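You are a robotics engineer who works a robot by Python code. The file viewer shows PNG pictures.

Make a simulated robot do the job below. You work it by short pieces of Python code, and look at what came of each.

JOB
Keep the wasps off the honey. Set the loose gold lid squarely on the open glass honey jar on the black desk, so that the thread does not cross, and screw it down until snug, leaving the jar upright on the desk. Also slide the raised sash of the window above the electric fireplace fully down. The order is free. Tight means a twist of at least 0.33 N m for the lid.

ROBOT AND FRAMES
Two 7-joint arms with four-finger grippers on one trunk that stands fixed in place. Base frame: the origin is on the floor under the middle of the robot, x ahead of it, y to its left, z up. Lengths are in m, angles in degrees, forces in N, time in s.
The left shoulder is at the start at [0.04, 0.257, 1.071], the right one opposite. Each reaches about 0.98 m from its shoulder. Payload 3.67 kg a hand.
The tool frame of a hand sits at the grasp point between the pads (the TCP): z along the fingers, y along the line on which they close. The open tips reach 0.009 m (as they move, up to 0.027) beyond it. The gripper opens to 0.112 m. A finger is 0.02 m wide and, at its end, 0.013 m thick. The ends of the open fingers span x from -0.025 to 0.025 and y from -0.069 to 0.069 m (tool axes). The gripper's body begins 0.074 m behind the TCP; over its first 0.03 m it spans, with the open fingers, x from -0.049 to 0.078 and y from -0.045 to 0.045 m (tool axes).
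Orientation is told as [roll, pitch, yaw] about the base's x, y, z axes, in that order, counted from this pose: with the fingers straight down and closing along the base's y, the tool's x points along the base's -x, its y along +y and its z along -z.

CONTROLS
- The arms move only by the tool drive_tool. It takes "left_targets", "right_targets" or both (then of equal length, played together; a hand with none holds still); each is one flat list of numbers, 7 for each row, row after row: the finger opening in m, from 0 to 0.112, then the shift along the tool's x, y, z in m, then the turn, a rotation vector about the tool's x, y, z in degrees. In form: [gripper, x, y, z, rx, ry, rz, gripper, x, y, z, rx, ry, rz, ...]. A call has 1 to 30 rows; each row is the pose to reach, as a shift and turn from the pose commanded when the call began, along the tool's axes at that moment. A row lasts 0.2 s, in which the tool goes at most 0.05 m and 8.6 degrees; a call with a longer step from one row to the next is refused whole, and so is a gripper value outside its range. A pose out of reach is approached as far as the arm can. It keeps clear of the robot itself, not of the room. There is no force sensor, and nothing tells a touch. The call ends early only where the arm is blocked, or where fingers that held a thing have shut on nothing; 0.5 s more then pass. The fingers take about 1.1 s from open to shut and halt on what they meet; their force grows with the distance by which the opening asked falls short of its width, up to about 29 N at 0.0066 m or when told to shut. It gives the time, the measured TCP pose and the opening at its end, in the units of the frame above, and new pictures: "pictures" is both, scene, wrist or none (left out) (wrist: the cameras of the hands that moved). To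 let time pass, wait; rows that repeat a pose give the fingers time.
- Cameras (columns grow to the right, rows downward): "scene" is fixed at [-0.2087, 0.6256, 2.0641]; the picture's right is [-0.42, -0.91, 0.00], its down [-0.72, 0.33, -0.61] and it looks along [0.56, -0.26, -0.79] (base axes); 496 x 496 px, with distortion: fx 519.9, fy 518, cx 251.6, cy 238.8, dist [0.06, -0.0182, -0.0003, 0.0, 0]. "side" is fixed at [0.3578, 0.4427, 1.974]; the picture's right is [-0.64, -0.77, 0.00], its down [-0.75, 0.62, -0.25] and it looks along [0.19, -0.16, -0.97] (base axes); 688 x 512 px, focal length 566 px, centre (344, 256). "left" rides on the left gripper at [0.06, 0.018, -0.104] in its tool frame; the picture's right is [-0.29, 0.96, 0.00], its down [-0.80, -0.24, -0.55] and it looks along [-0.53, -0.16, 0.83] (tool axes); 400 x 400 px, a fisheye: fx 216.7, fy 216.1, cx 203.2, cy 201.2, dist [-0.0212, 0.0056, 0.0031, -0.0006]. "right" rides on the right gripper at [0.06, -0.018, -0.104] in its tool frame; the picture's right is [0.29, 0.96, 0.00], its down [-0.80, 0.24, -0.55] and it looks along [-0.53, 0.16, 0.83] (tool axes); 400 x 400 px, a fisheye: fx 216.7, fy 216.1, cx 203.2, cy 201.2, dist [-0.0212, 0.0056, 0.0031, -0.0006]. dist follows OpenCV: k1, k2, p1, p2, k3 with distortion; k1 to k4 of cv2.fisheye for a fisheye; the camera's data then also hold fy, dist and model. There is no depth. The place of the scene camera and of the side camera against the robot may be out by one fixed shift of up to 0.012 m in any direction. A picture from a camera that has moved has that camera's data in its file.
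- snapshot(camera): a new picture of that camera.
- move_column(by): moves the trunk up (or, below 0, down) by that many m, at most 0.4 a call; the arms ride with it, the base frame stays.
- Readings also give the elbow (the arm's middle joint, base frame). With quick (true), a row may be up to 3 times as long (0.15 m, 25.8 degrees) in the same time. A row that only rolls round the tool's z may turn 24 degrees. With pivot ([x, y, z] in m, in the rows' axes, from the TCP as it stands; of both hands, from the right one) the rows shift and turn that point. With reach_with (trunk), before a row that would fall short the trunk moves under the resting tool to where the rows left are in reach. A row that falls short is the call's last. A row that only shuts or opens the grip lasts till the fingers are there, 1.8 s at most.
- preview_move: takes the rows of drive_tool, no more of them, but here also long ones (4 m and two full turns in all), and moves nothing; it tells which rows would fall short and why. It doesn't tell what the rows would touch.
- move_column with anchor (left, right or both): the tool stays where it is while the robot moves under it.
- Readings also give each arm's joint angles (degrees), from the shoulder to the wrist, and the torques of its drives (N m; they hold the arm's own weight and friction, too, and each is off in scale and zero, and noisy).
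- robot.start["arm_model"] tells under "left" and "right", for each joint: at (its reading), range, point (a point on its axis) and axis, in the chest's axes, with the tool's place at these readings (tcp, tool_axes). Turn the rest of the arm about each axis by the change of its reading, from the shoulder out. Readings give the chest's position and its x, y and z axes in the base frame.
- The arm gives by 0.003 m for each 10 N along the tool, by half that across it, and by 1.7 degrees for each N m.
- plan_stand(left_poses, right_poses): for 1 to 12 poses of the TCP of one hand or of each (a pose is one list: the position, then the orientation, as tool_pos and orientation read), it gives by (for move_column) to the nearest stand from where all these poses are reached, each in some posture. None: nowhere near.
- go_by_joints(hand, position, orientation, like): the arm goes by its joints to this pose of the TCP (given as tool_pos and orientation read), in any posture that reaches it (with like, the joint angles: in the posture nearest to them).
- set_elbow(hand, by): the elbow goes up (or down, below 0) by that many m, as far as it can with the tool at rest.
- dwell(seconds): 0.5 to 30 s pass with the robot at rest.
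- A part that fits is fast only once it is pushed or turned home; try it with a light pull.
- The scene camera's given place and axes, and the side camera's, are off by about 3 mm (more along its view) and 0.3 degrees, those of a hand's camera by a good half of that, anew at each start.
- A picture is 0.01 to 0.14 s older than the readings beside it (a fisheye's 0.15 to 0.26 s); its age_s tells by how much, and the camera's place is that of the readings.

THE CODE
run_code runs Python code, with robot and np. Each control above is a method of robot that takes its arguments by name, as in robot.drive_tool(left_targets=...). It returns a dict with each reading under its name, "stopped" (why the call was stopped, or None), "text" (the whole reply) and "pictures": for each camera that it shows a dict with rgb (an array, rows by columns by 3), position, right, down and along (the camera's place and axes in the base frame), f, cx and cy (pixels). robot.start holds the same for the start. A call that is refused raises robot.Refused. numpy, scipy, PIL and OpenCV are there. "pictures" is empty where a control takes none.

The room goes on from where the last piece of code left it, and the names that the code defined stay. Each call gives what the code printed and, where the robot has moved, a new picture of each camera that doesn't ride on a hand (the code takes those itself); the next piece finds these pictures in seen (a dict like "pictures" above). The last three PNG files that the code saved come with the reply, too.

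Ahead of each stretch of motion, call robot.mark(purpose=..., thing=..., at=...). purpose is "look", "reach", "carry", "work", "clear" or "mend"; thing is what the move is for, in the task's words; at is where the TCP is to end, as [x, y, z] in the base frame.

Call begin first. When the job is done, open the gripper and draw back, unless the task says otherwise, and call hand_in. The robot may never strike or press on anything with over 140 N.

Request:
begin()

```text
The code runs in /workdir/runs/start0.
clock: 0.0
left_tool_pos: [0.468, 0.5237, 1.0609]
left_orientation: [0.0, 0.2, 0.1]
left_finger_gap: 0.1119
left_joint angles: [118.4, 81.9, -91.7, 97.9, 98.0, -115.4, 17.7]
left_joint torques: [12.47, -8.09, 14.21, 0.04, -0.22, 0.22, -0.13]
left_elbow: [0.1107, 0.5986, 1.1098]
right_tool_pos: [0.5077, 0.006, 1.081]
right_orientation: [-0.2, 0.0, 0.0]
right_finger_gap: 0.1119
right_joint angles: [97.7, 17.7, -66.9, 89.5, -82.3, 115.2, -105.0]
right_joint torques: [16.46, 0.78, 18.14, -0.77, 0.0, -0.12, 0.18]
right_elbow: [0.3824, -0.335, 1.1304]
trunk travel left (down, up): [-0.191, 0.323]
chest position: [0.0045, 0.0015, 1.0705]
chest axes: [[1.0, 0.0002, -0.0043], [-0.0002, 1.0, -0.0021], [0.0043, 0.0021, 1.0]]
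at 0 s; pictures: scene, side
```

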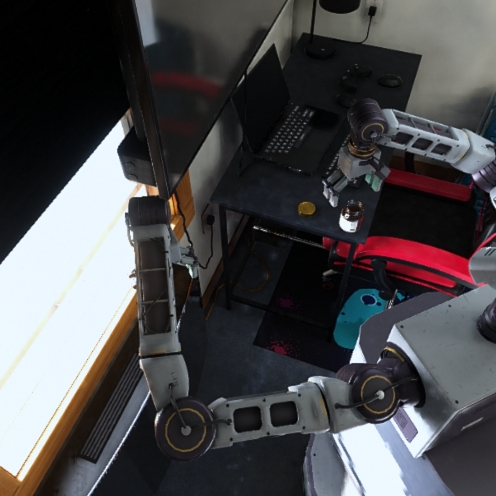

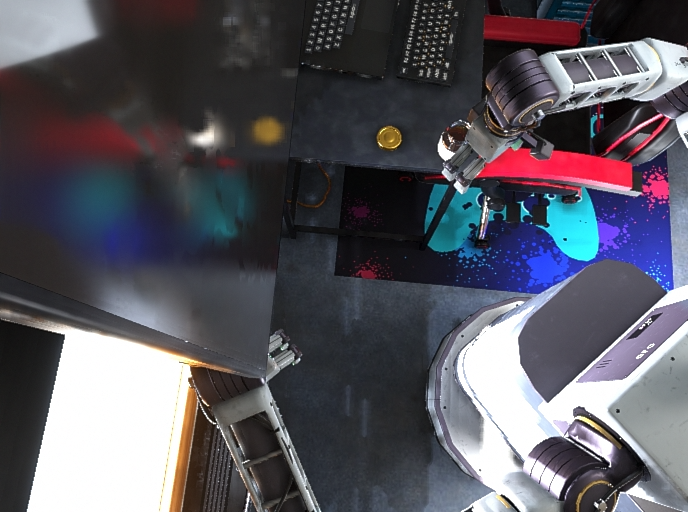

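```python
import cv2, json
from PIL import Image
print(robot.start.keys())
print(robot.start['arm_model'])
P={}
for c in ['scene','side','left','right']:
    r=robot.snapshot(camera=c)
    p=r['pictures'][c]; P[c]=p
    print(c,{k:v for k,v in p.items() if k!='rgb'})
def save(img,name,s=1):
    im=cv2.resize(img,None,fx=s,fy=s,interpolation=cv2.INTER_CUBIC) if s!=1 else img
    Image.fromarray(im).save(name)
save(P['scene']['rgb'],'a.png',2)
save(P['left']['rgb'],'b.png',2)
save(P['right']['rgb'],'c.png',2)
```

```text
dict_keys(['stopped', 'text', 'clock', 'left_tool_pos', 'left_orientation', 'left_finger_gap', 'left_joint angles', 'left_joint torques', 'left_elbow', 'right_tool_pos', 'right_orientation', 'right_finger_gap', 'right_joint angles', 'right_joint torques', 'right_elbow', 'trunk travel left (down, up)', 'chest position', 'chest axes', 'pictures', 'arm_model'])
{'left': {'at': [118.4, 81.93, -91.66, 97.86, 97.95, -115.43, 17.71], 'range': [[-66.0, 170.0], [-23.0, 147.0], [-147.0, 147.0], [2.0, 144.0], [-164.0, 164.0], [-115.0, 115.0], [-172.0, 172.0]], 'point': [[0.0354, 0.1789, 0.0014], [0.0354, 0.2543, 0.0016], [0.0484, 0.3587, 0.0089], [0.1073, 0.5977, 0.0405], [0.2247, 0.5936, 0.1003], [0.4577, 0.5188, 0.2184], [0.4581, 0.519, 0.1634]], 'axis': [[0.0, -1.0, -0.0021], [-0.4793, -0.0018, 0.8777], [-0.1232, -0.99, -0.0693], [0.4539, 0.0059, -0.891], [-0.8574, 0.2753, -0.4349], [-0.3032, -0.9529, -0.0055], [-0.0076, -0.0034, 1.0]], 'slides': [False, False, False, False, False, False, False], 'tcp': [0.4593, 0.5195, -0.0031], 'tool_axes': [[-1.0, -0.001, -0.0076], [-0.0011, 1.0, 0.0033], [0.0076, 0.0034, -1.0]]}, 'right': {'at': [97.74, 17.67, -66.89, 89.49, -82.26, 115.23, -104.97], 'range': [[-66.0, 170.0], [-23.0, 147.0], [-147.0, 147.0], [2.0, 144.0], [-164.0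, 164.0], [-115.0, 115.0], [-172.0, 172.0]], 'point': [[0.0354, -0.1833, 0.0007], [0.0354, -0.2588, 0.0005], [0.1349, -0.2908, 0.0144], [0.3743, -0.3372, 0.0607], [0.4342, -0.2358, 0.1199], [0.4968, 0.0013, 0.2369], [0.4972, 0.0015, 0.1819]], 'axis': [[0.0, -1.0, -0.0021], [0.139, 0.0021, -0.9903], [0.9436, -0.3039, 0.1318], [-0.2458, -0.3759, 0.8935], [0.2304, 0.8727, 0.4305], [-0.9661, 0.2582, -0.0064], [0.0074, 0.003, -1.0]], 'slides': [False, False, False, False, False, False, False], 'tcp': [0.4984, 0.002, 0.0154], 'tool_axes': [[-1.0, -0.0001, -0.0074], [-0.0001, 1.0, 0.003], [0.0074, 0.003, -1.0]]}}
scene {'position': array([-0.2087,  0.6256,  2.0641]), 'right': array([-0.4195, -0.9078,  0.    ]), 'down': array([-0.716 ,  0.3309, -0.6147]), 'along': array([ 0.558 , -0.2579, -0.7887]), 'f': 519.9, 'cx': 251.6, 'cy': 238.8, 'fy': 518.0, 'dist': array([ 0.06  , -0.0182, -0.0003,  0.    ,  0.    ]), 'model': 'radial', 'age_s': 0.05}
side {'position': array([0.3578, 0.4427, 1.974 ]), 'right': array([-0.639 , -0.7692,  0.    ]), 'down': array([-0.7453,  0.6192, -0.2472]), 'along': array([ 0.1901, -0.1579, -0.969 ]), 'f': 565.8, 'cx': 344.0, 'cy': 256.0, 'age_s': 0.099}
left {'position': array([0.4082, 0.541 , 1.1644]), 'right': array([ 0.2863,  0.9582, -0.0011]), 'down': array([ 0.7976, -0.2377,  0.5543]), 'along': array([ 0.5308, -0.1596, -0.8323]), 'f': 216.7, 'cx': 203.2, 'cy': 201.2, 'fy': 216.1, 'dist': array([-0.0212,  0.0056,  0.0031, -0.0006]), 'model': 'fisheye', 'age_s': 0.219}
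right {'position': array([ 0.449 , -0.0126,  1.1844]), 'right': array([-0.2892,  0.9573, -0.0012]), 'down': array([0.7977, 0.2417, 0.5525]), 'along': array([ 0.5292,  0.1588, -0.8336]), 'f': 216.7, 'cx': 203.2, 'cy': 201.2, 'fy': 216.1, 'dist': array([-0.0212,  0.0056,  0.0031, -0.0006]), 'model': 'fisheye', 'age_s': 0.187}
at 0 s; pictures: a.png, b.png, c.png
```

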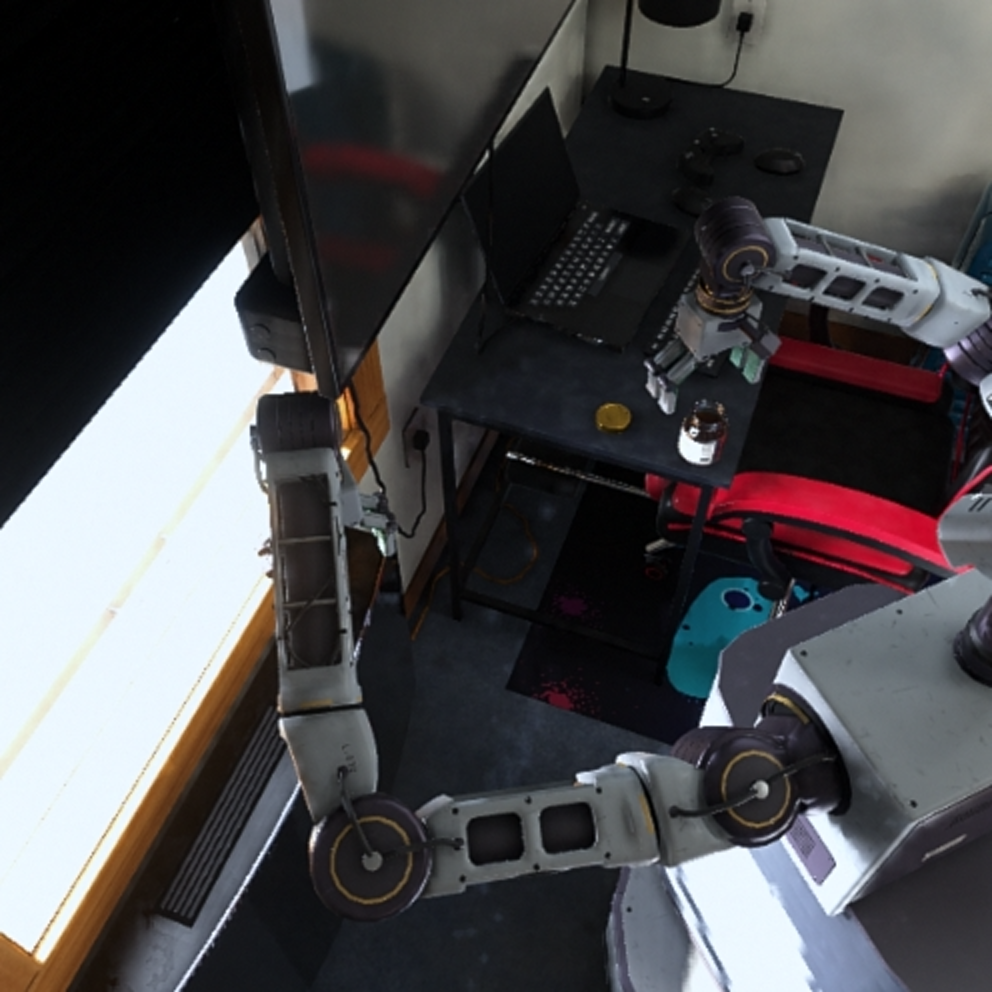

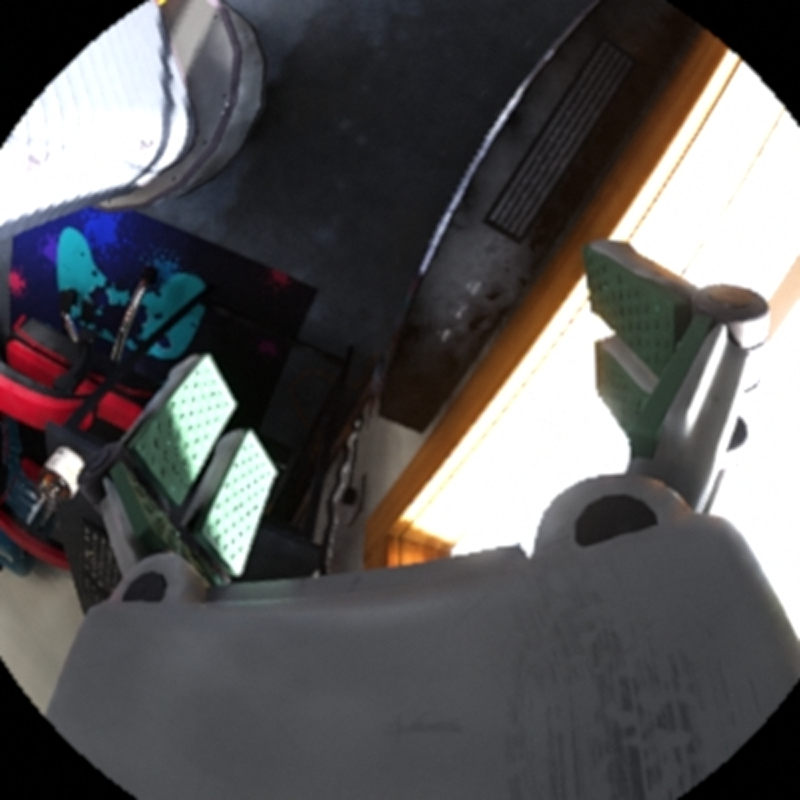

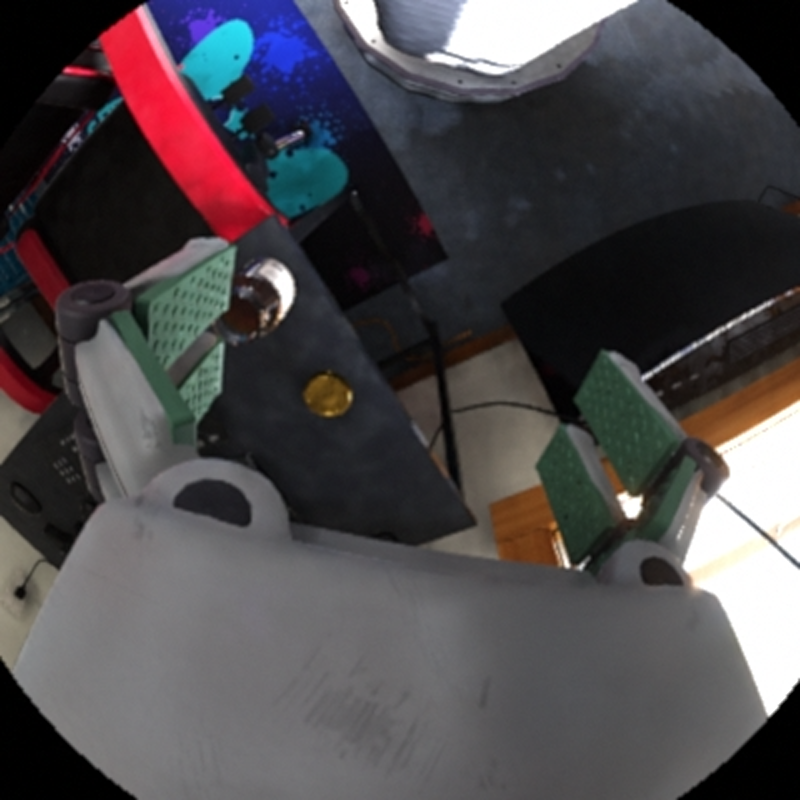

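```python
def K(p): return np.array([[p['f'],0,p['cx']],[0,p.get('fy',p['f']),p['cy']],[0,0,1.]])
def Rc(p): return np.array([p['right'],p['down'],p['along']]).T
def ray(p,u,v):
    pt=np.array([[[u,v]]],float)
    m=p.get('model')
    if m=='fisheye':
        xd=np.array([(u-p['cx'])/p['f'],(v-p['cy'])/p['fy']]); td=np.linalg.norm(xd); k=p['dist']; t=td
        for i in range(30): t=td/(1+k[0]*t**2+k[1]*t**4+k[2]*t**6+k[3]*t**8)
        d=np.r_[xd/max(td,1e-9)*np.sin(t),np.cos(t)]
    else:
        x=cv2.undistortPoints(pt,K(p),np.array(p['dist']) if m else None)[0,0]; d=np.r_[x,1]
    d=Rc(p)@d
    return np.array(p['position']),d/np.linalg.norm(d)
def proj(p,X):
    X=np.atleast_2d(np.array(X,float)); c=(X-p['position'])@Rc(p)
    m=p.get('model')
    if m=='fisheye':
        r=np.linalg.norm(c[:,:2],axis=1); t=np.arctan2(r,c[:,2]); k=p['dist']
        td=t*(1+k[0]*t**2+k[1]*t**4+k[2]*t**6+k[3]*t**8)
        return np.c_[p['cx']+p['f']*td*c[:,0]/r,p['cy']+p['fy']*td*c[:,1]/r]
    return cv2.projectPoints(c,np.zeros(3),np.zeros(3),K(p),np.array(p['dist']) if m else None)[0][:,0]
def tri(*obs):
    A=np.zeros((3,3));b=np.zeros(3);rs=[]
    for p,u,v in obs:
        o,d=ray(p,u,v);M=np.eye(3)-np.outer(d,d);A+=M;b+=M@o;rs.append((o,M))
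    X=np.linalg.solve(A,b)
    return X.round(4),[round(float(np.linalg.norm(M@(X-o))),4) for o,M in rs]
def onz(p,u,v,z):
    o,d=ray(p,u,v);return (o+d*(z-o[2])/d[2]).round(4)
def crop(p,u0,v0,u1,v1,s,name=None,gamma=1,grid=10,pts=None):
    im=p['rgb'][v0:v1,u0:u1]
    if gamma!=1: im=(255*(im/255.)**gamma).astype(np.uint8)
    im=cv2.resize(im,None,fx=s,fy=s,interpolation=cv2.INTER_CUBIC).copy()
    for u in range((u0//grid+1)*grid,u1,grid):
        x=int((u-u0+.5)*s);cv2.line(im,(x,0),(x,8),(0,255,0),1);cv2.putText(im,str(u),(x-12,20),0,.35,(0,255,0),1)
    for v in range((v0//grid+1)*grid,v1,grid):
        y=int((v-v0+.5)*s);cv2.line(im,(0,y),(8,y),(0,255,0),1);cv2.putText(im,str(v),(10,y+4),0,.35,(0,255,0),1)
    if pts is not None:
        for q in pts:
            cv2.circle(im,(int((q[0]-u0+.5)*s),int((q[1]-v0+.5)*s)),1,(255,0,255),-1)
    if name: Image.fromarray(im).save(name)
    return im
crop(P['scene'],285,180,385,260,10,'a.png',.7)
crop(P['side'],365,100,485,190,8,'b.png',.7)
crop(P['right'],95,110,195,220,9,'c.png',.7)
print(tri((P['scene'],306.3,208),(P['side'],389,137),(P['right'],163.8,197)))
```

```text
(array([ 0.752 , -0.0236,  0.7504]), [0.009, 0.0008, 0.0097])
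at 0 s; pictures: a.png, b.png, c.png
```

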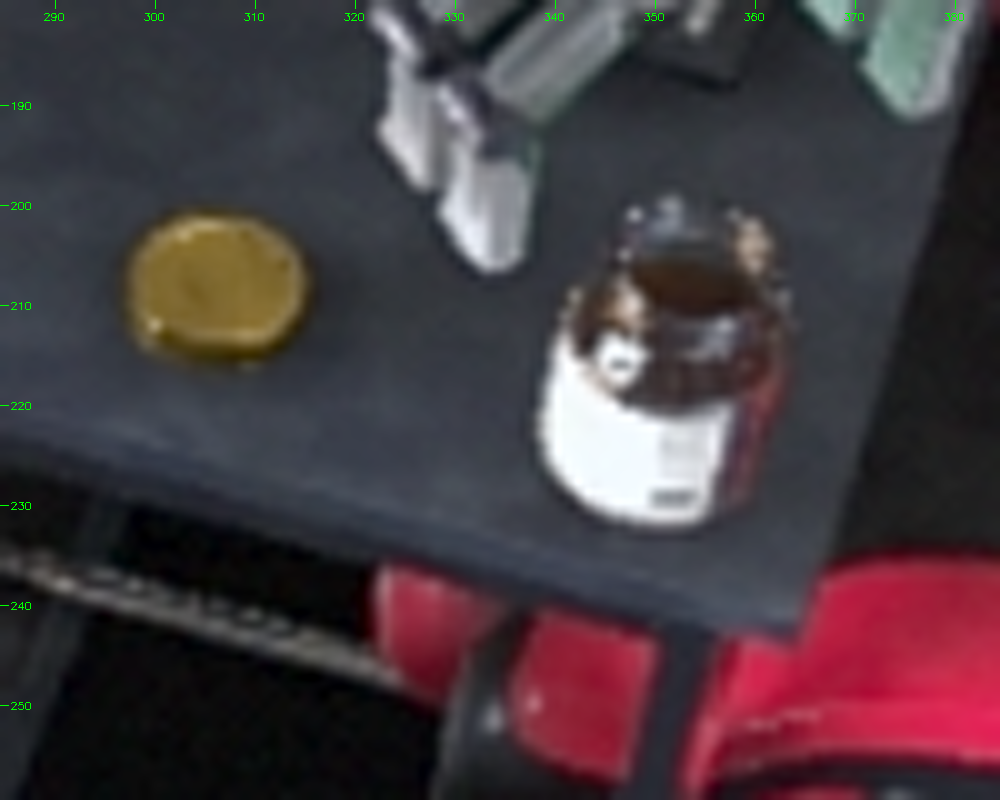

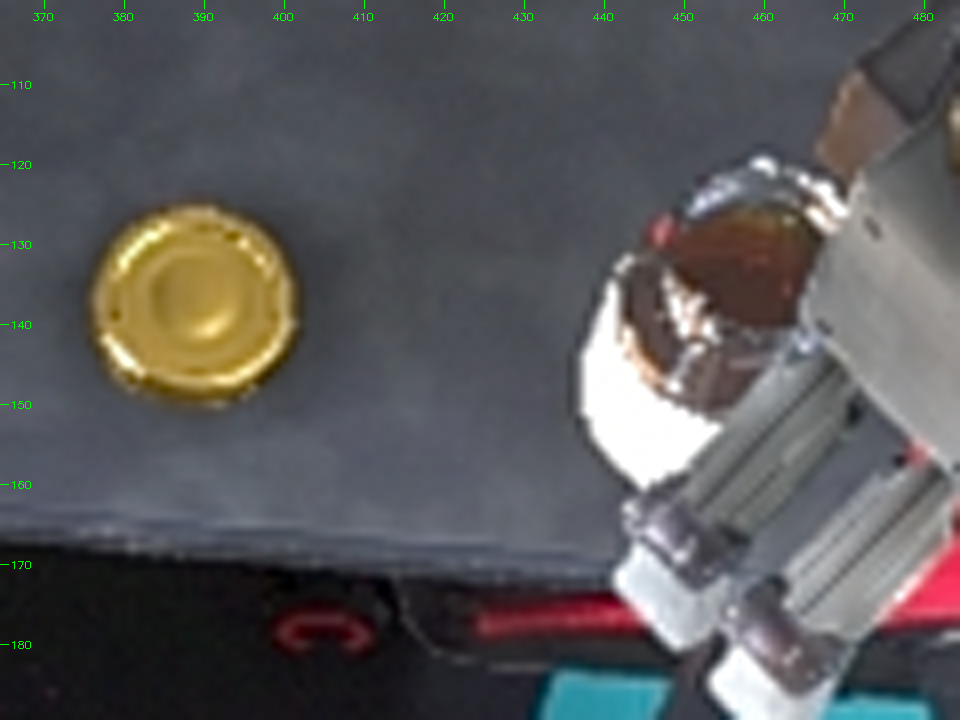

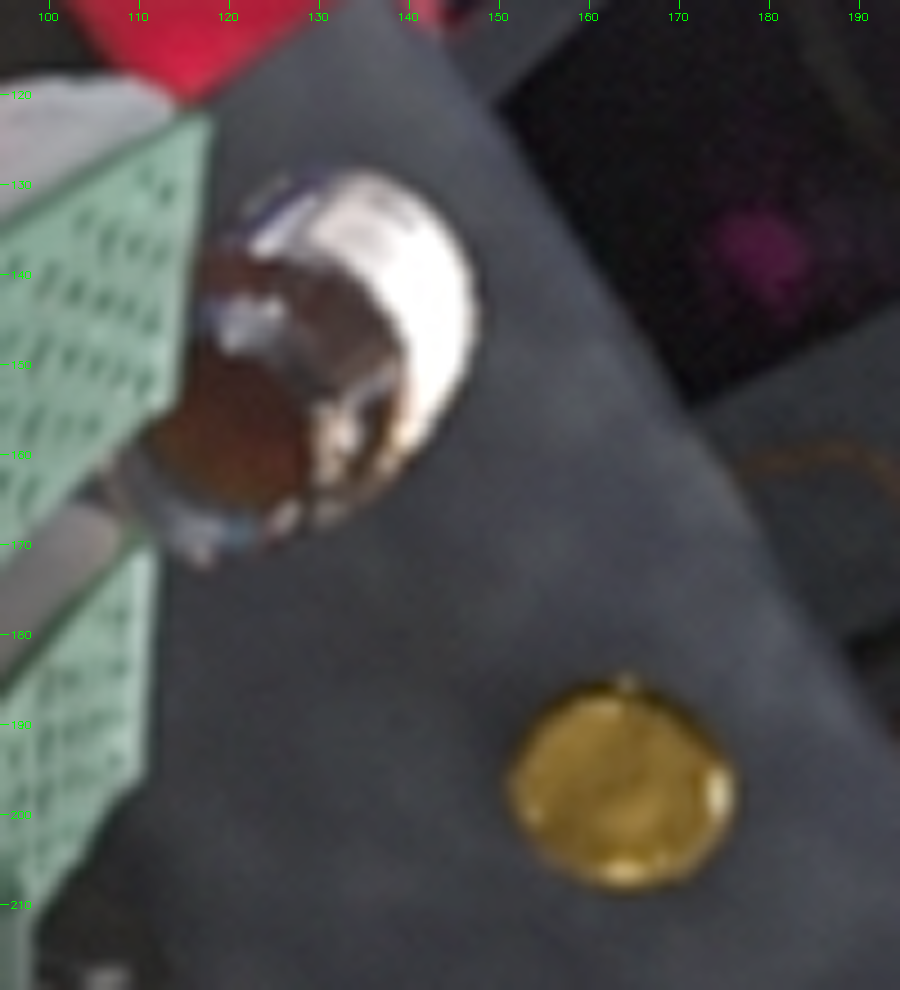

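```python
S,D,L,R_=P['scene'],P['side'],P['left'],P['right']
print('lid',tri((S,306.3,207.3),(D,389,136.3)),tri((D,389,136.3),(R_,163.7,197.6)),tri((S,306.3,207.3),(R_,163.7,197.6)))
print('jar mouth',tri((S,354,206),(D,459.5,130.5)),tri((D,459.5,130.5),(R_,119,160)))
crop(S,0,80,230,400,4,'a.png',1,grid=20)
crop(D,0,270,330,512,3,'b.png',1,grid=20)
crop(R_,220,80,400,360,4,'c.png',1,grid=20)
```

```text
lid (array([ 0.7452, -0.0137,  0.7783]), [0.0002, 0.0002]) (array([ 0.7557, -0.0268,  0.7359]), [0.0041, 0.0041]) (array([ 0.7494, -0.0227,  0.7566]), [0.0096, 0.0096])
jar mouth (array([ 0.6343, -0.1138,  0.8503]), [0.0005, 0.0005]) (array([ 0.6414, -0.1282,  0.8146]), [0.0028, 0.0028])
at 0 s; pictures: a.png, b.png, c.png
```

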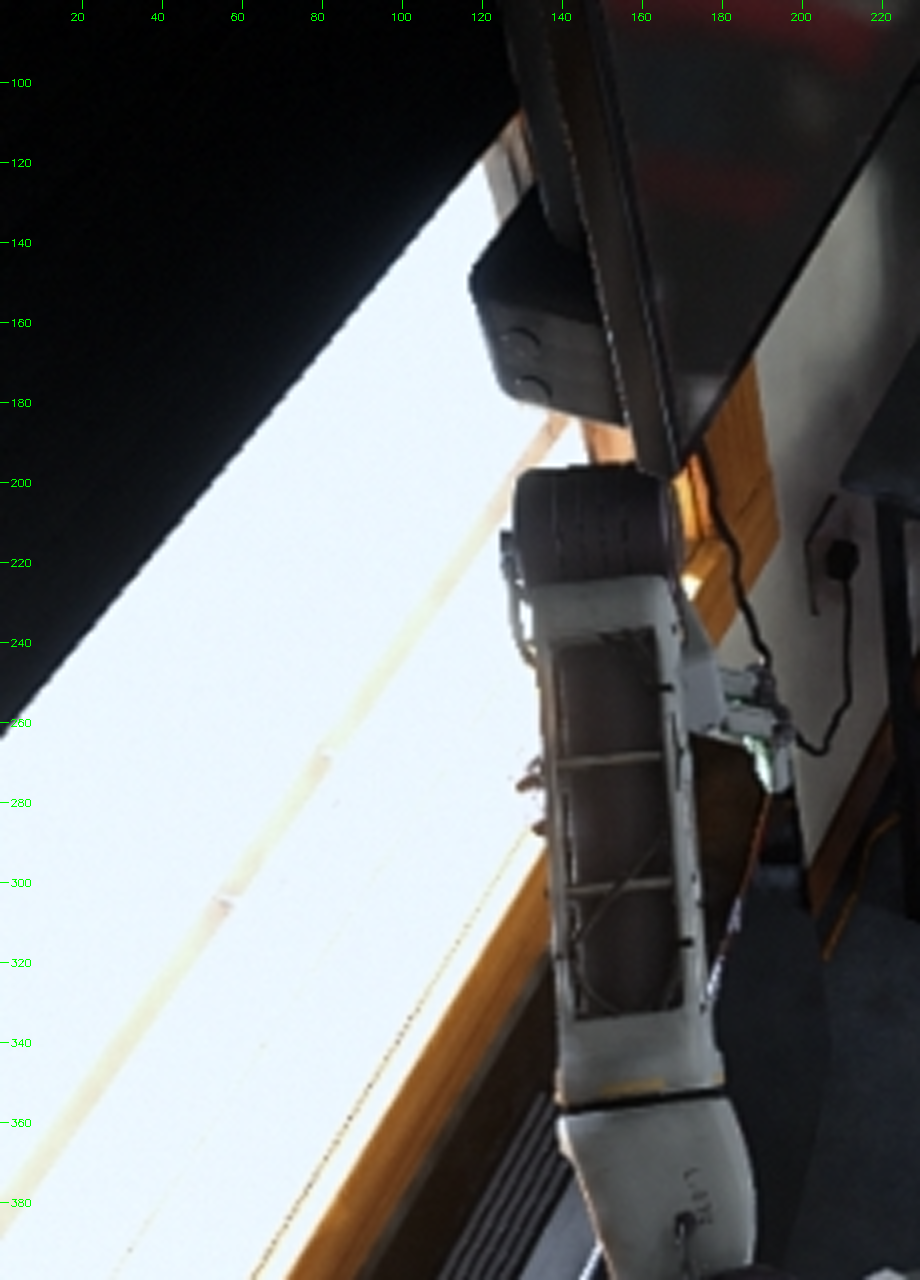

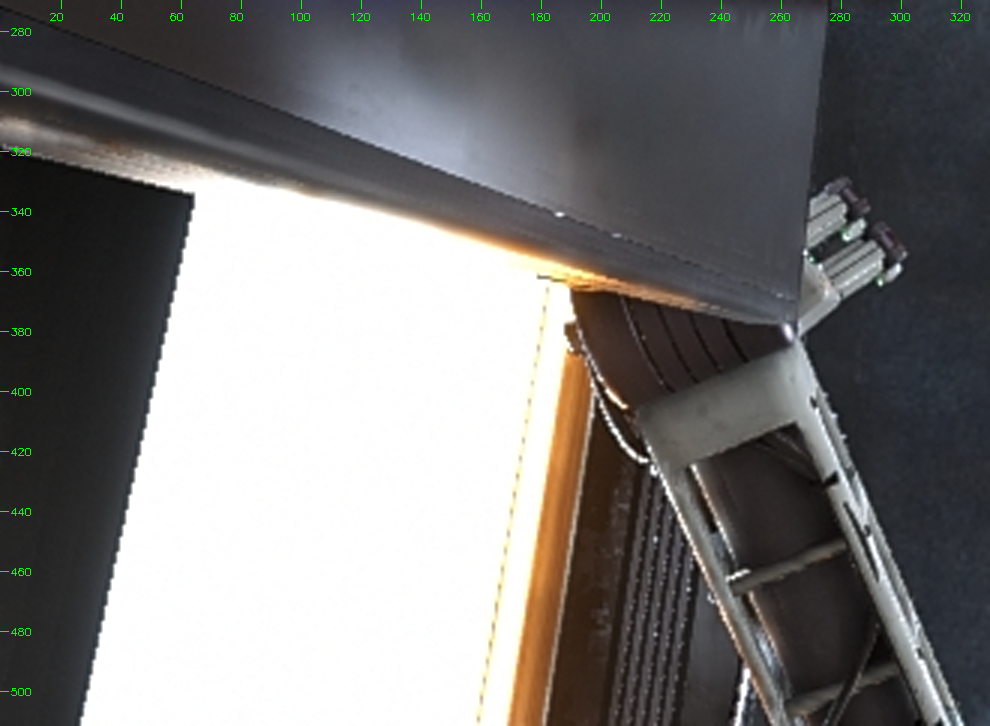

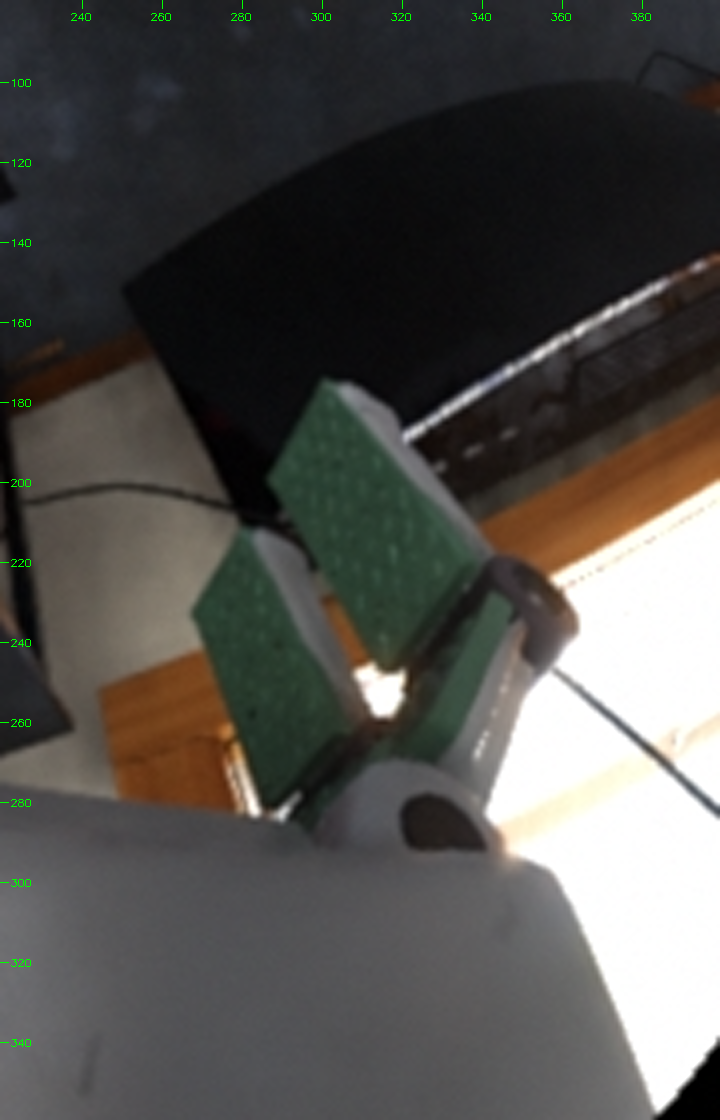

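```python
def avg(c,n=6):
    ps=[robot.snapshot(camera=c)['pictures'][c] for i in range(n)]
    p=dict(ps[-1]); p['f32']=np.mean([q['rgb'].astype(float) for q in ps],0); p['rgb']=p['f32'].round().astype(np.uint8); return p
S,D,L,R_=[avg(c) for c in ['scene','side','left','right']]
S0,D0,L0,R0=S,D,L,R_
def hi(p,lo=200):
    q=dict(p); q['rgb']=np.clip((p.get('f32',p['rgb'].astype(float))-lo)/(255-lo)*255,0,255).astype(np.uint8); return q
crop(hi(S),0,100,200,496,3,'a.png',grid=20)
crop(hi(L),170,0,400,300,4,'b.png',grid=20)
crop(hi(R_),270,170,400,370,5,'c.png',grid=20)
print(robot.snapshot(camera='left')['text'])
```

```text
taken
at 0 s; pictures: a.png, b.png, c.png
```

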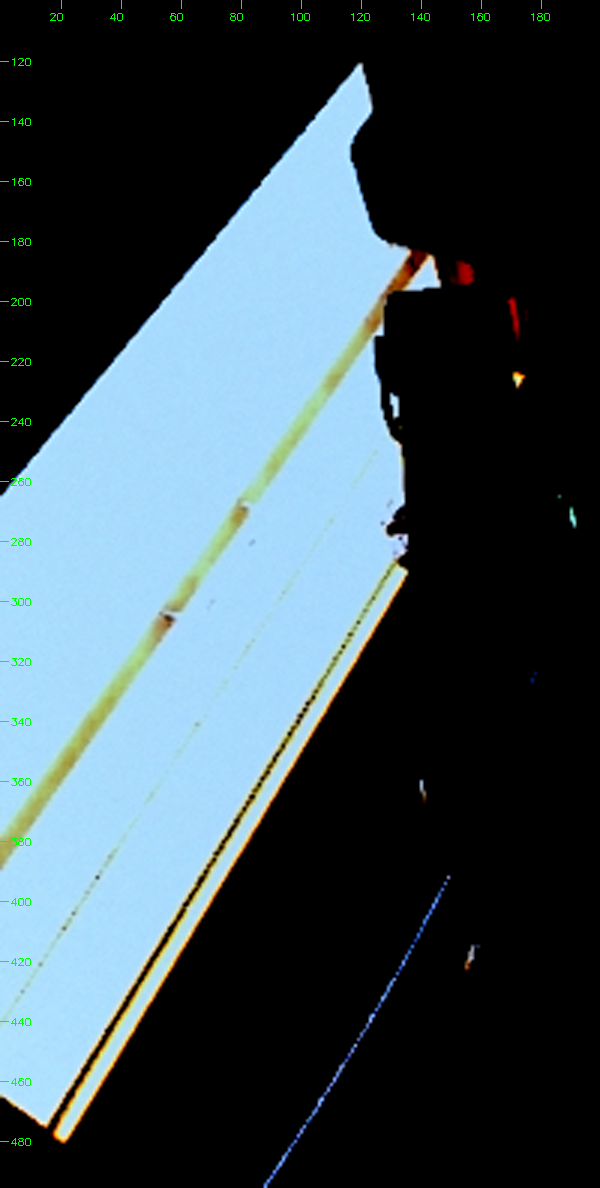

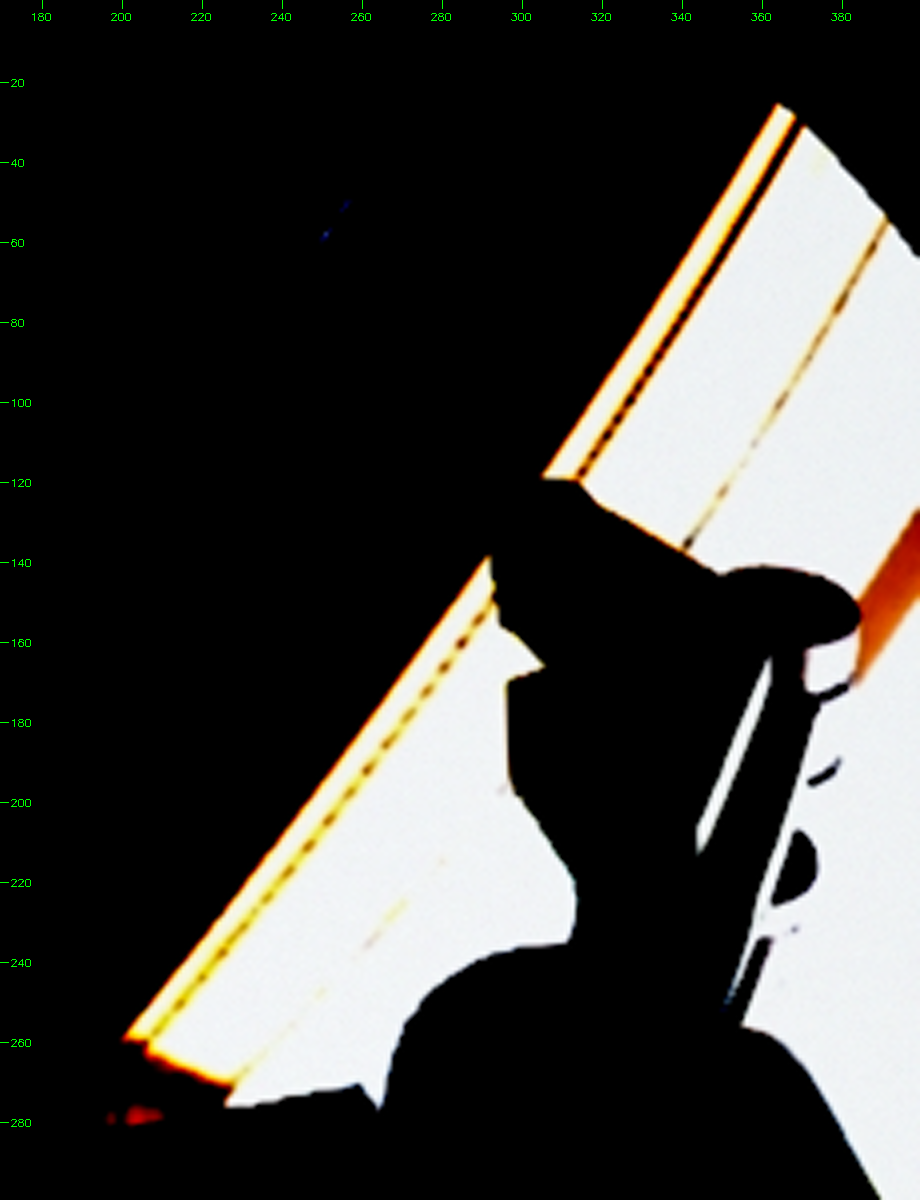

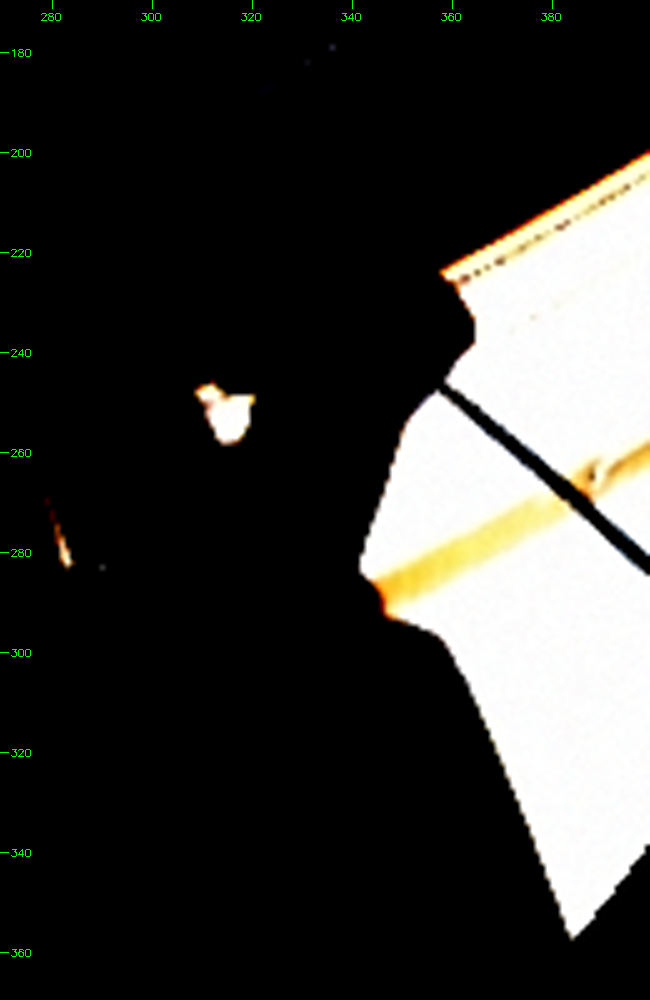

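```python
def plane(p,a,b):
    o,d1=ray(p,*a);_,d2=ray(p,*b);n=np.cross(d1,d2);n/=np.linalg.norm(n);return n,n@o
lines={'A':[(S,(135.3,290),(22,480)),(L,(364,25),(201,258)),(R_,(358,224),(399,200)),(D,(188,388),(170,510))],
'B':[(S,(131,287),(17,476)),(L,(369,30),(206,260)),(R_,(362,226),(399,204.5)),(D,(183,365),(159,510))],
'C':[(S,(125,250),(0,440)),(L,(391,54),(229,270))],
'rail_lo':[(S,(143,184),(0,390)),(L,(399,127),(385,149)),(R_,(345,286),(399,258))],
'rail_hi':[(S,(137,183),(0,380)),(L,(399,149),(384,170)),(R_,(347,292),(380,274.5))],
'blind':[(S,(120,121),(0,264)),(D,(64,334),(27,510)),(R_,(384,357),(399,338))]}
for k,v in lines.items():
    pl=[plane(*q) for q in v]
    print(k,[round(np.degrees(np.arctan2(-n[0],n[1]))%180-180,2) for n,_ in pl])
ang=np.radians(-32)
def wall(ang):
    global U,N
    U=np.array([np.cos(ang),np.sin(ang),0]);N=np.array([-np.sin(ang),np.cos(ang),0])
def linefit(v):
    A=[];b=[]
    for p,a,c in v:
        for q in (a,c):
            o,d=ray(p,*q);n=np.cross(d,U);n/=np.linalg.norm(n);A.append([n@N,n[2]]);b.append(n@o)
    A=np.array(A);b=np.array(b);x=np.linalg.lstsq(A,b,rcond=None)[0];return x.round(4),(A@x-b).round(4)
for a in (-33,-34,-35,-36):
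    wall(np.radians(a));print(a)
    for k,v in lines.items(): print(k,*linefit(v))
print('post',tri((S,81,267.5),(R_,389,264)))
print('tv corner',tri((S,169,198),(D,265,381)))
```

```text
A [np.float64(-44.65), np.float64(-44.88), np.float64(-44.06), np.float64(-44.48)]
B [np.float64(-44.56), np.float64(-44.87), np.float64(-44.71), np.float64(-45.31)]
C [np.float64(-45.03), np.float64(-44.73)]
rail_lo [np.float64(-44.9), np.float64(-44.28), np.float64(-49.21)]
rail_hi [np.float64(-44.54), np.float64(-46.17), np.float64(-45.09)]
blind [np.float64(-45.74), np.float64(-44.78), np.float64(-125.19)]
-33
A [0.9007 0.746 ] [-0.0268  0.0762  0.0465 -0.0926 -0.0283 -0.0064 -0.0096  0.0361]
B [0.9147 0.7512] [-0.027   0.0748  0.045  -0.0908 -0.0262 -0.0055 -0.0165  0.042 ]
C [0.8898 0.9245] [-0.0152  0.0844  0.0041 -0.0732]
rail_lo [0.9818 0.8876] [-0.0684  0.0623  0.019   0.0127 -0.0278 -0.0023]
rail_hi [0.9914 0.9002] [-0.0639  0.0569  0.0196  0.0129 -0.0202 -0.0096]
blind [0.9823 1.1414] [-0.0503  0.0452 -0.0174  0.0262  0.012  -0.0179]
-34
A [0.9041 0.7418] [-0.0244  0.07    0.0429 -0.0857 -0.0246 -0.0044 -0.0099  0.0321]
B [0.9183 0.747 ] [-0.0246  0.0685  0.0414 -0.0841 -0.0227 -0.0036 -0.0162  0.0378]
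C [0.9047 0.9012] [-0.0156  0.0776  0.0073 -0.0692]
rail_lo [0.9867 0.8854] [-0.0628  0.0567  0.0172  0.0114 -0.0252 -0.0011]
rail_hi [0.9961 0.8987] [-0.0586  0.0515  0.018   0.0118 -0.0181 -0.0083]
blind [0.9858 1.1412] [-0.0446  0.0429 -0.0174  0.0226  0.0124 -0.0176]
-35
A [0.907 0.738] [-0.0218  0.0639  0.0392 -0.0787 -0.0211 -0.0028 -0.01    0.0281]
B [0.9215 0.7432] [-0.0222  0.0623  0.0377 -0.0772 -0.0194 -0.0019 -0.0157  0.0337]
C [0.9204 0.8766] [-0.0159  0.0706  0.0102 -0.0647]
rail_lo [0.9912 0.8834] [-0.0572  0.0513  0.0154  0.0101 -0.0227 -0.0001]
rail_hi [1.0004 0.8973] [-0.0532  0.0463  0.0165  0.0106 -0.0161 -0.0072]
blind [0.989 1.141] [-0.039   0.0405 -0.0174  0.019   0.0126 -0.0173]
-36
A [0.9094 0.7346] [-0.0191  0.0579  0.0352 -0.0714 -0.0178 -0.0013 -0.0101  0.0242]
B [0.9242 0.7397] [-0.0196  0.0562  0.0339 -0.0702 -0.0163 -0.0004 -0.0152  0.0297]
C [0.9367 0.851 ] [-0.0162  0.0633  0.0127 -0.0597]
rail_lo [0.9953 0.8815] [-0.0515  0.0459  0.0135  0.0087 -0.0202  0.0009]
rail_hi [1.0043 0.896 ] [-0.0478  0.041   0.0148  0.0095 -0.0141 -0.0061]
blind [0.9917 1.141 ] [-0.0334  0.0382 -0.0173  0.0154  0.0128 -0.0172]
post (array([0.7104, 0.7056, 0.8912]), [0.012, 0.012])
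tv corner (array([0.4253, 0.4942, 1.3741]), [0.001, 0.001])
at 0 s; pictures: none, as the robot has not moved
```

```python
wall(np.radians(-44.8))
lines['blind']=lines['blind'][:2]
for k,v in lines.items(): print(k,*linefit(v))
def W(X): X=np.array(X);return np.array([X@U,X@N,X[2]]).round(4)
def B(u,n,z): return u*U+n*N+np.array([0,0,z])
def onn(p,u,v,n):
    o,d=ray(p,u,v);return W(o+d*(n-o@N)/(d@N))
print('U',U,'N',N)
print('post',W(tri((S,81,267.5),(R_,389,264))[0]))
print('tv corner',W(tri((S,169,198),(D,265,381))[0]))
for k in ['left_tool_pos','left_elbow','right_tool_pos']: print(k,W(robot.start[k]))
print('shoulder',W([.04,.257,1.071]),W([.04,-.257,1.071]),'cams',W(S['position']),W(D['position']))
for n in (.98,1.0,1.02):
    print(n,onn(S,81,267.5,n),onn(S,56,304,n),onn(S,84,280,n),onn(S,70.5,300,n))
print('tv bottom edge',W(onz(S,169,198,1.374)),W(onz(S,285,3,1.374)),W(onz(D,265,381,1.374)),W(onz(D,303,2,1.374)))
print('jar',W([.64,-.125,.83]),'lid',W([.752,-.023,.75]))
crop(S,30,240,110,330,10,'a.png',gamma=6,grid=10)
crop(S,90,0,330,280,4,'b.png',gamma=.5,grid=20)
crop(D,0,0,688,512,1.5,'c.png',gamma=.6,grid=50)
```

```text
A [0.9044 0.7298] [ 0.0092  0.0078 -0.0037 -0.0047 -0.0001 -0.0017 -0.0029 -0.0042]
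B [0.9219 0.7325] [ 0.0077  0.0056 -0.0049 -0.0057  0.0003  0.0002 -0.0028 -0.0003]
C [1.0426 0.6834] [-0.0011  0.0011 -0.0004  0.0004]
rail_lo [1.0105 0.8714] [ 0.0016  0.0026 -0.0042 -0.0038 -0.0016  0.0058]
rail_hi [1.0184 0.8903] [ 0.0018 -0.0009 -0.0005 -0.0013  0.0004  0.0007]
blind [0.917  1.2744] [-0.0028  0.0028  0.0001  0.    ]
U [ 0.70957074 -0.70463421  0.        ] N [0.70463421 0.70957074 0.        ]
post [0.0069 1.0012 0.8912]
tv corner [-0.0464  0.6504  1.3741]
left_tool_pos [-0.0369  0.7014  1.0609]
left_elbow [-0.3432  0.5028  1.1098]
right_tool_pos [0.356 0.362 1.081]
shoulder [-0.1527  0.2105  1.071 ] [ 0.2095 -0.1542  1.071 ] cams [-0.5889  0.2969  2.0641] [-0.0581  0.5662  1.974 ]
0.98 [-0.0098  0.98    0.9442] [-0.1254  0.98    0.9423] [-0.0179  0.98    0.8965] [-0.0834  0.98    0.896 ]
1.0 [0.0071 1.     0.9114] [-0.1118  1.      0.9094] [-0.0012  1.      0.8624] [-0.0686  1.      0.8618]
1.02 [0.0241 1.02   0.8786] [-0.0982  1.02    0.8766] [0.0155 1.02   0.8282] [-0.0538  1.02    0.8276]
tv bottom edge [-0.0467  0.6514  1.374 ] [0.6678 0.6631 1.374 ] [-0.046   0.6495  1.374 ] [0.4126 0.659  1.374 ]
jar [0.5422 0.3623 0.83  ] lid [0.5498 0.5136 0.75  ]
at 0 s; pictures: a.png, b.png, c.png
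```

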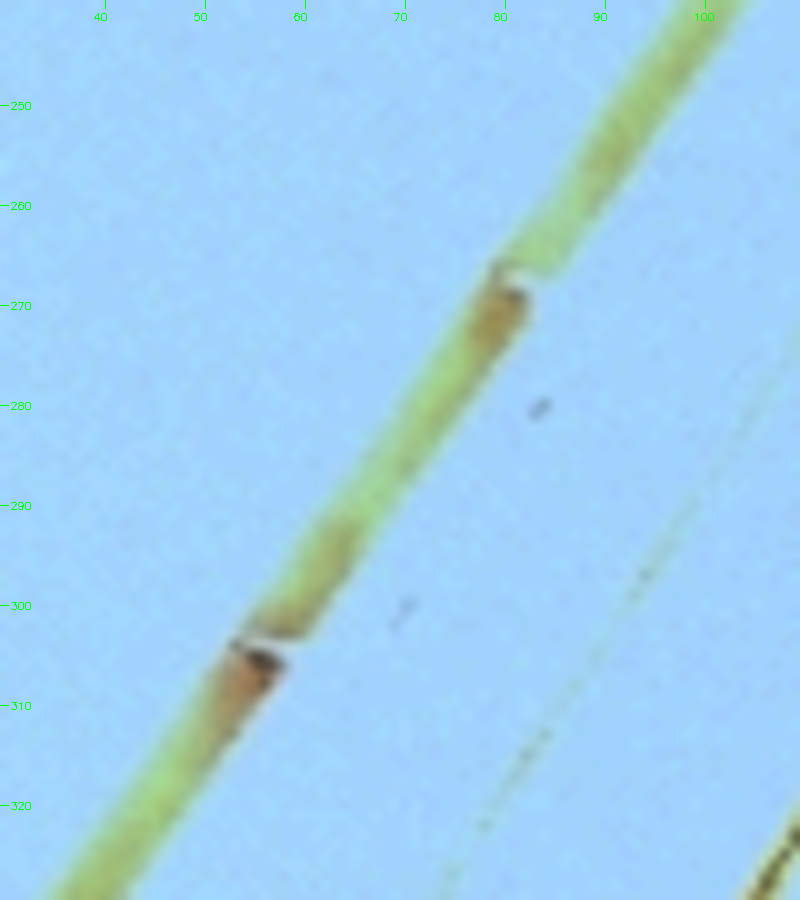

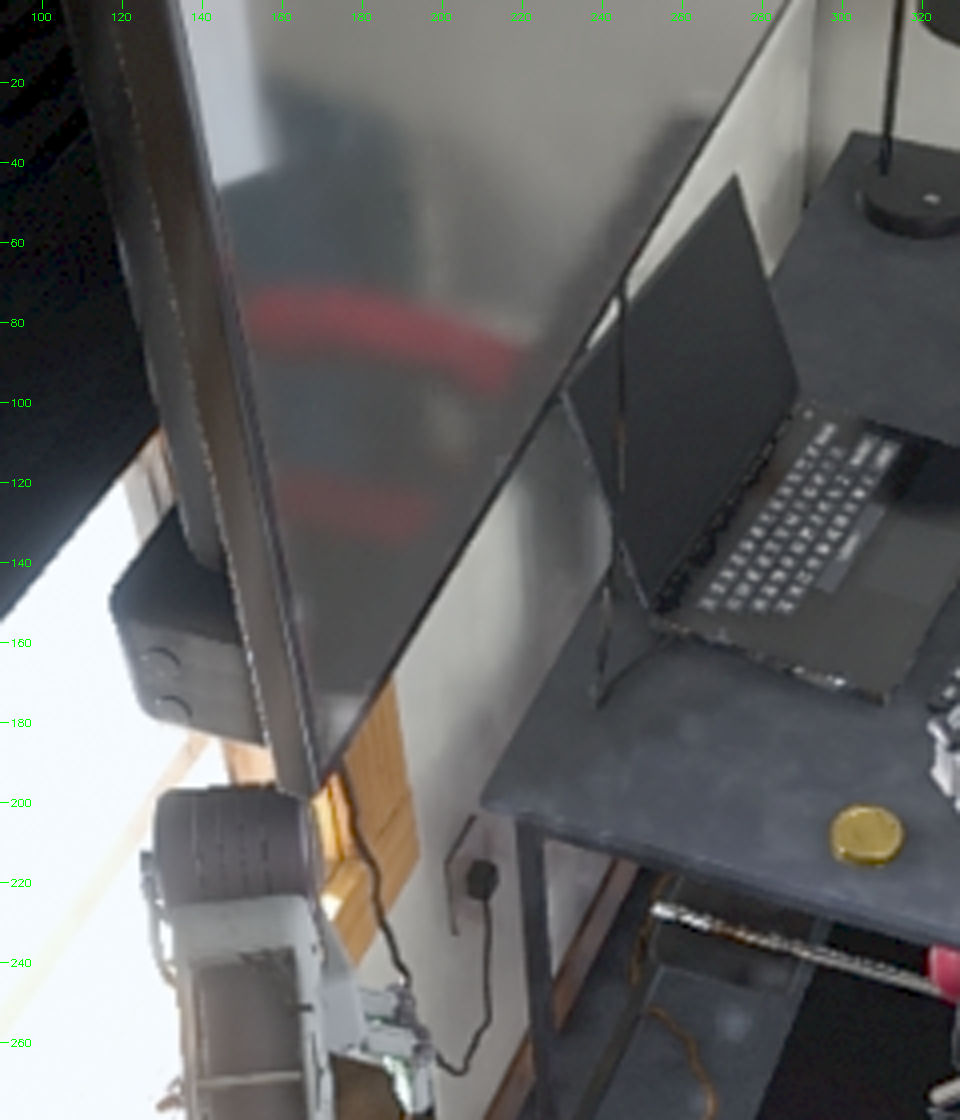

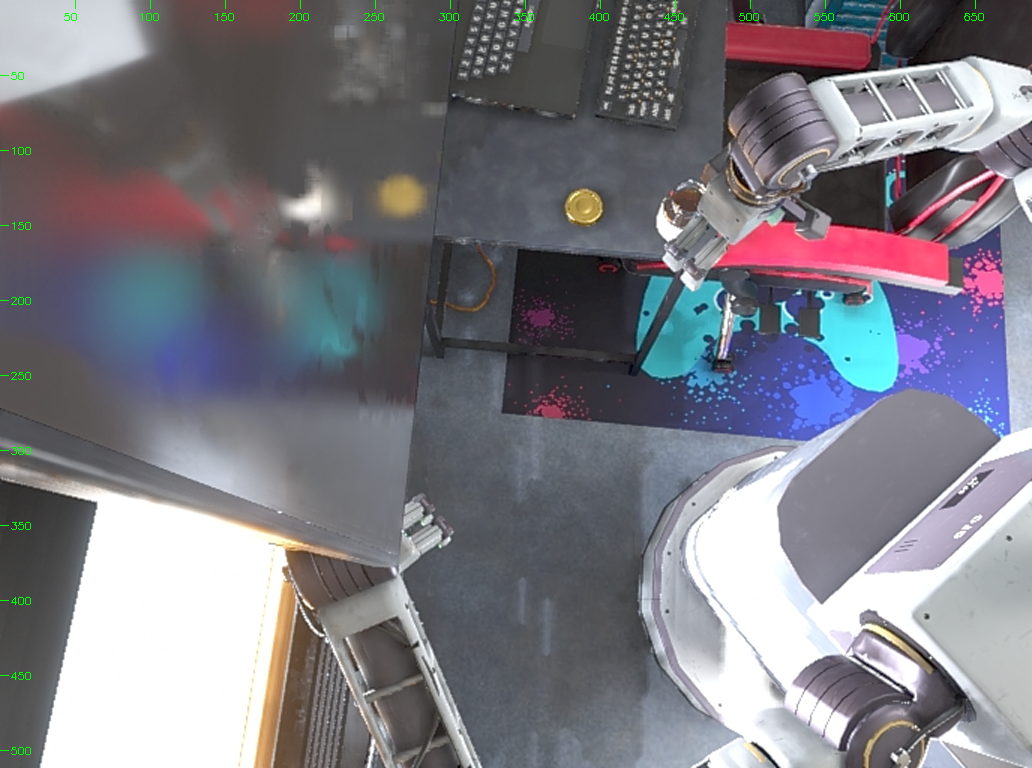

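```python
from scipy.spatial.transform import Rotation as Rot, Slerp
from scipy.interpolate import CubicSpline, PchipInterpolator
from scipy.optimize import least_squares
RD=np.diag([-1.,1,-1])
def ori2R(o): return Rot.from_euler('xyz',o,degrees=True).as_matrix()@RD
def R2ori(R): return Rot.from_matrix(R@RD).as_euler('xyz',degrees=True)
last=robot.start
def pose(h,r=None):
    r=r or last; return np.array(r[h+'_tool_pos'],float),ori2R(r[h+'_orientation'])
cmd={h:pose(h) for h in ('left','right')}
grip={'left':.112,'right':.112}
def Rzx(z,x):
    z=np.array(z,float);z/=np.linalg.norm(z);x=np.array(x,float);x=x-z*(x@z);x/=np.linalg.norm(x);return np.c_[x,np.cross(z,x),z]
Z=np.array([0,0,1.])
def path(h,wps,v=.04,w=7.5,n=None,start=None):
    p0,R0_=start or cmd[h]
    ps=[p0]+[np.array(q[0],float) for q in wps];Rs=[R0_]
    for q in wps: Rs.append(Rs[-1] if q[1] is None else q[1])
    seg=[max(np.linalg.norm(ps[i+1]-ps[i])/v,np.degrees(Rot.from_matrix(Rs[i].T@Rs[i+1]).magnitude())/w,1e-3) for i in range(len(wps))]
    t=np.r_[0,np.cumsum(seg)];T=t[-1]
    f=PchipInterpolator(t,np.array(ps));s=Slerp(t,Rot.from_matrix(np.array(Rs)))
    n=n or int(np.ceil(T+1))
    wts=np.ones(n)
    if n>2: wts[0]=wts[-1]=.5
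    tt=np.clip(np.cumsum(wts)/wts.sum()*T,0,T)
    return [(f(a),s(a).as_matrix()) for a in tt]
def rows(h,poses,g=None):
    p0,R0_=cmd[h];out=[]
    g=grip[h] if g is None else g
    gs=[g]*len(poses) if np.isscalar(g) else g
    for (p,R),gg in zip(poses,gs):
        out+=[float(gg)]+list(map(float,R0_.T@(p-p0)))+list(map(float,Rot.from_matrix(R0_.T@R).as_rotvec(degrees=True)))
    return out
def show(r,hs=('left','right')):
    print('t',r['clock'],'stopped',r['stopped'],'chest',r['chest position'])
    for h in hs:
        p,R=pose(h,r)
        print(h,'pos',p,'W',W(p),'ori',r[h+'_orientation'],'gap',r[h+'_finger_gap'],'\n  err mm(W)',(W(p-cmd[h][0])*1000).round(1),'rot(tool)',Rot.from_matrix(cmd[h][1].T@R).as_rotvec(degrees=True).round(2),'\n  q',r[h+'_joint angles'],'tq',r[h+'_joint torques'],'elbow',r[h+'_elbow'])
def drive(left=None,right=None,gl=None,gr=None,pictures=None,**kw):
    global last
    a=dict(kw)
    if left: a['left_targets']=rows('left',left,gl)
    if right: a['right_targets']=rows('right',right,gr)
    if pictures: a['pictures']=pictures
    r=robot.drive_tool(**a);last=r
    hs=[]
    for h,ps in (('left',left),('right',right)):
        if ps:
            hs.append(h);cmd[h]=(np.array(ps[-1][0]),ps[-1][1]);grip[h]=a[h+'_targets'][-7]
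    show(r,hs)
    if r['stopped']: print(r['text'])
    return r
AM=robot.start['arm_model']
def fk(h,q,r=None,dz=0):
    r=r or last;m=AM[h];R=np.eye(3);t=np.zeros(3);pts=[];axs=[]
    for i in range(7):
        p=np.array(m['point'][i]);a=np.array(m['axis'][i]);a=a/np.linalg.norm(a)
        pts.append(R@p+t);axs.append(R@a)
        Ri=Rot.from_rotvec(a*np.radians(q[i]-m['at'][i])).as_matrix()
        t=t+R@(p-Ri@p);R=R@Ri
    C=np.array(r['chest axes']).T;c=np.array(r['chest position'])+[0,0,dz]
    return C@(R@np.array(m['tcp'])+t)+c,C@R@np.array(m['tool_axes']).T,np.array(pts)@C.T+c,np.array(axs)@C.T
print(fk('left',last['left_joint angles'])[:2])
# cable
sc=np.array([(175.5,190),(178,200),(179,210),(183.5,218),(184,230),(191,245),(195,258),(200,266),(205,267.5),(209,263),(212,250),(211,225)])
scd=np.concatenate([np.linspace(sc[i],sc[i+1],20) for i in range(len(sc)-1)])
for q in [(399,283),(380,266),(358,247),(290,210),(280,206),(250,201),(226,205)]:
    res=[tri((S,*s),(R_,*q)) for s in scd];i=np.argmin([x[1][0] for x in res]);print(q,scd[i].round(),W(res[i][0]),res[i][1])
def Rwin(t): t=np.radians(t);return Rzx(N*np.sin(t)-Z*np.cos(t),-U)
pp=path('left',[(B(-.06,.75,1.0),Slerp([0,1],Rot.from_matrix([cmd['left'][1],Rwin(35)]))(.35).as_matrix()),(B(-.06,.85,.955),Rwin(35))])
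print(len(pp))
print(robot.preview_move(left_targets=rows('left',pp+[(B(-.05,.965,.94),Rwin(35)),(B(-.05,.965,.76),Rwin(35))],0)))
```

```text
(array([0.46379586, 0.52050549, 1.06410417]), array([[-1.00003448e+00,  3.04218862e-04,  2.86586427e-03],
       [ 3.72821581e-04,  1.00000778e+00,  1.03744975e-03],
       [-2.86248103e-03,  9.45781713e-04, -1.00004146e+00]]))
(399, 283) [184. 229.] [0.126  0.7378 1.0471] [0.0001, 0.0001]
(380, 266) [211. 232.] [0.1669 0.6829 1.0139] [0.0001, 0.0001]
(358, 247) [192. 250.] [0.1618 0.7436 0.9136] [0.0001, 0.0001]
(290, 210) [205. 268.] [0.2687 0.7697 0.6667] [0.0021, 0.0021]
(280, 206) [205. 268.] [0.2936 0.7815 0.6203] [0.0066, 0.0066]
(250, 201) [205. 268.] [0.3942 0.8354 0.4522] [0.0101, 0.0101]
(226, 205) [209. 262.] [0.514  0.8838 0.3191] [0.0, 0.0]
9
{'stopped': None, 'text': 'every row is in reach', 'every row is in reach': '', 'pictures': {}}
at 0 s; pictures: scene, side
```

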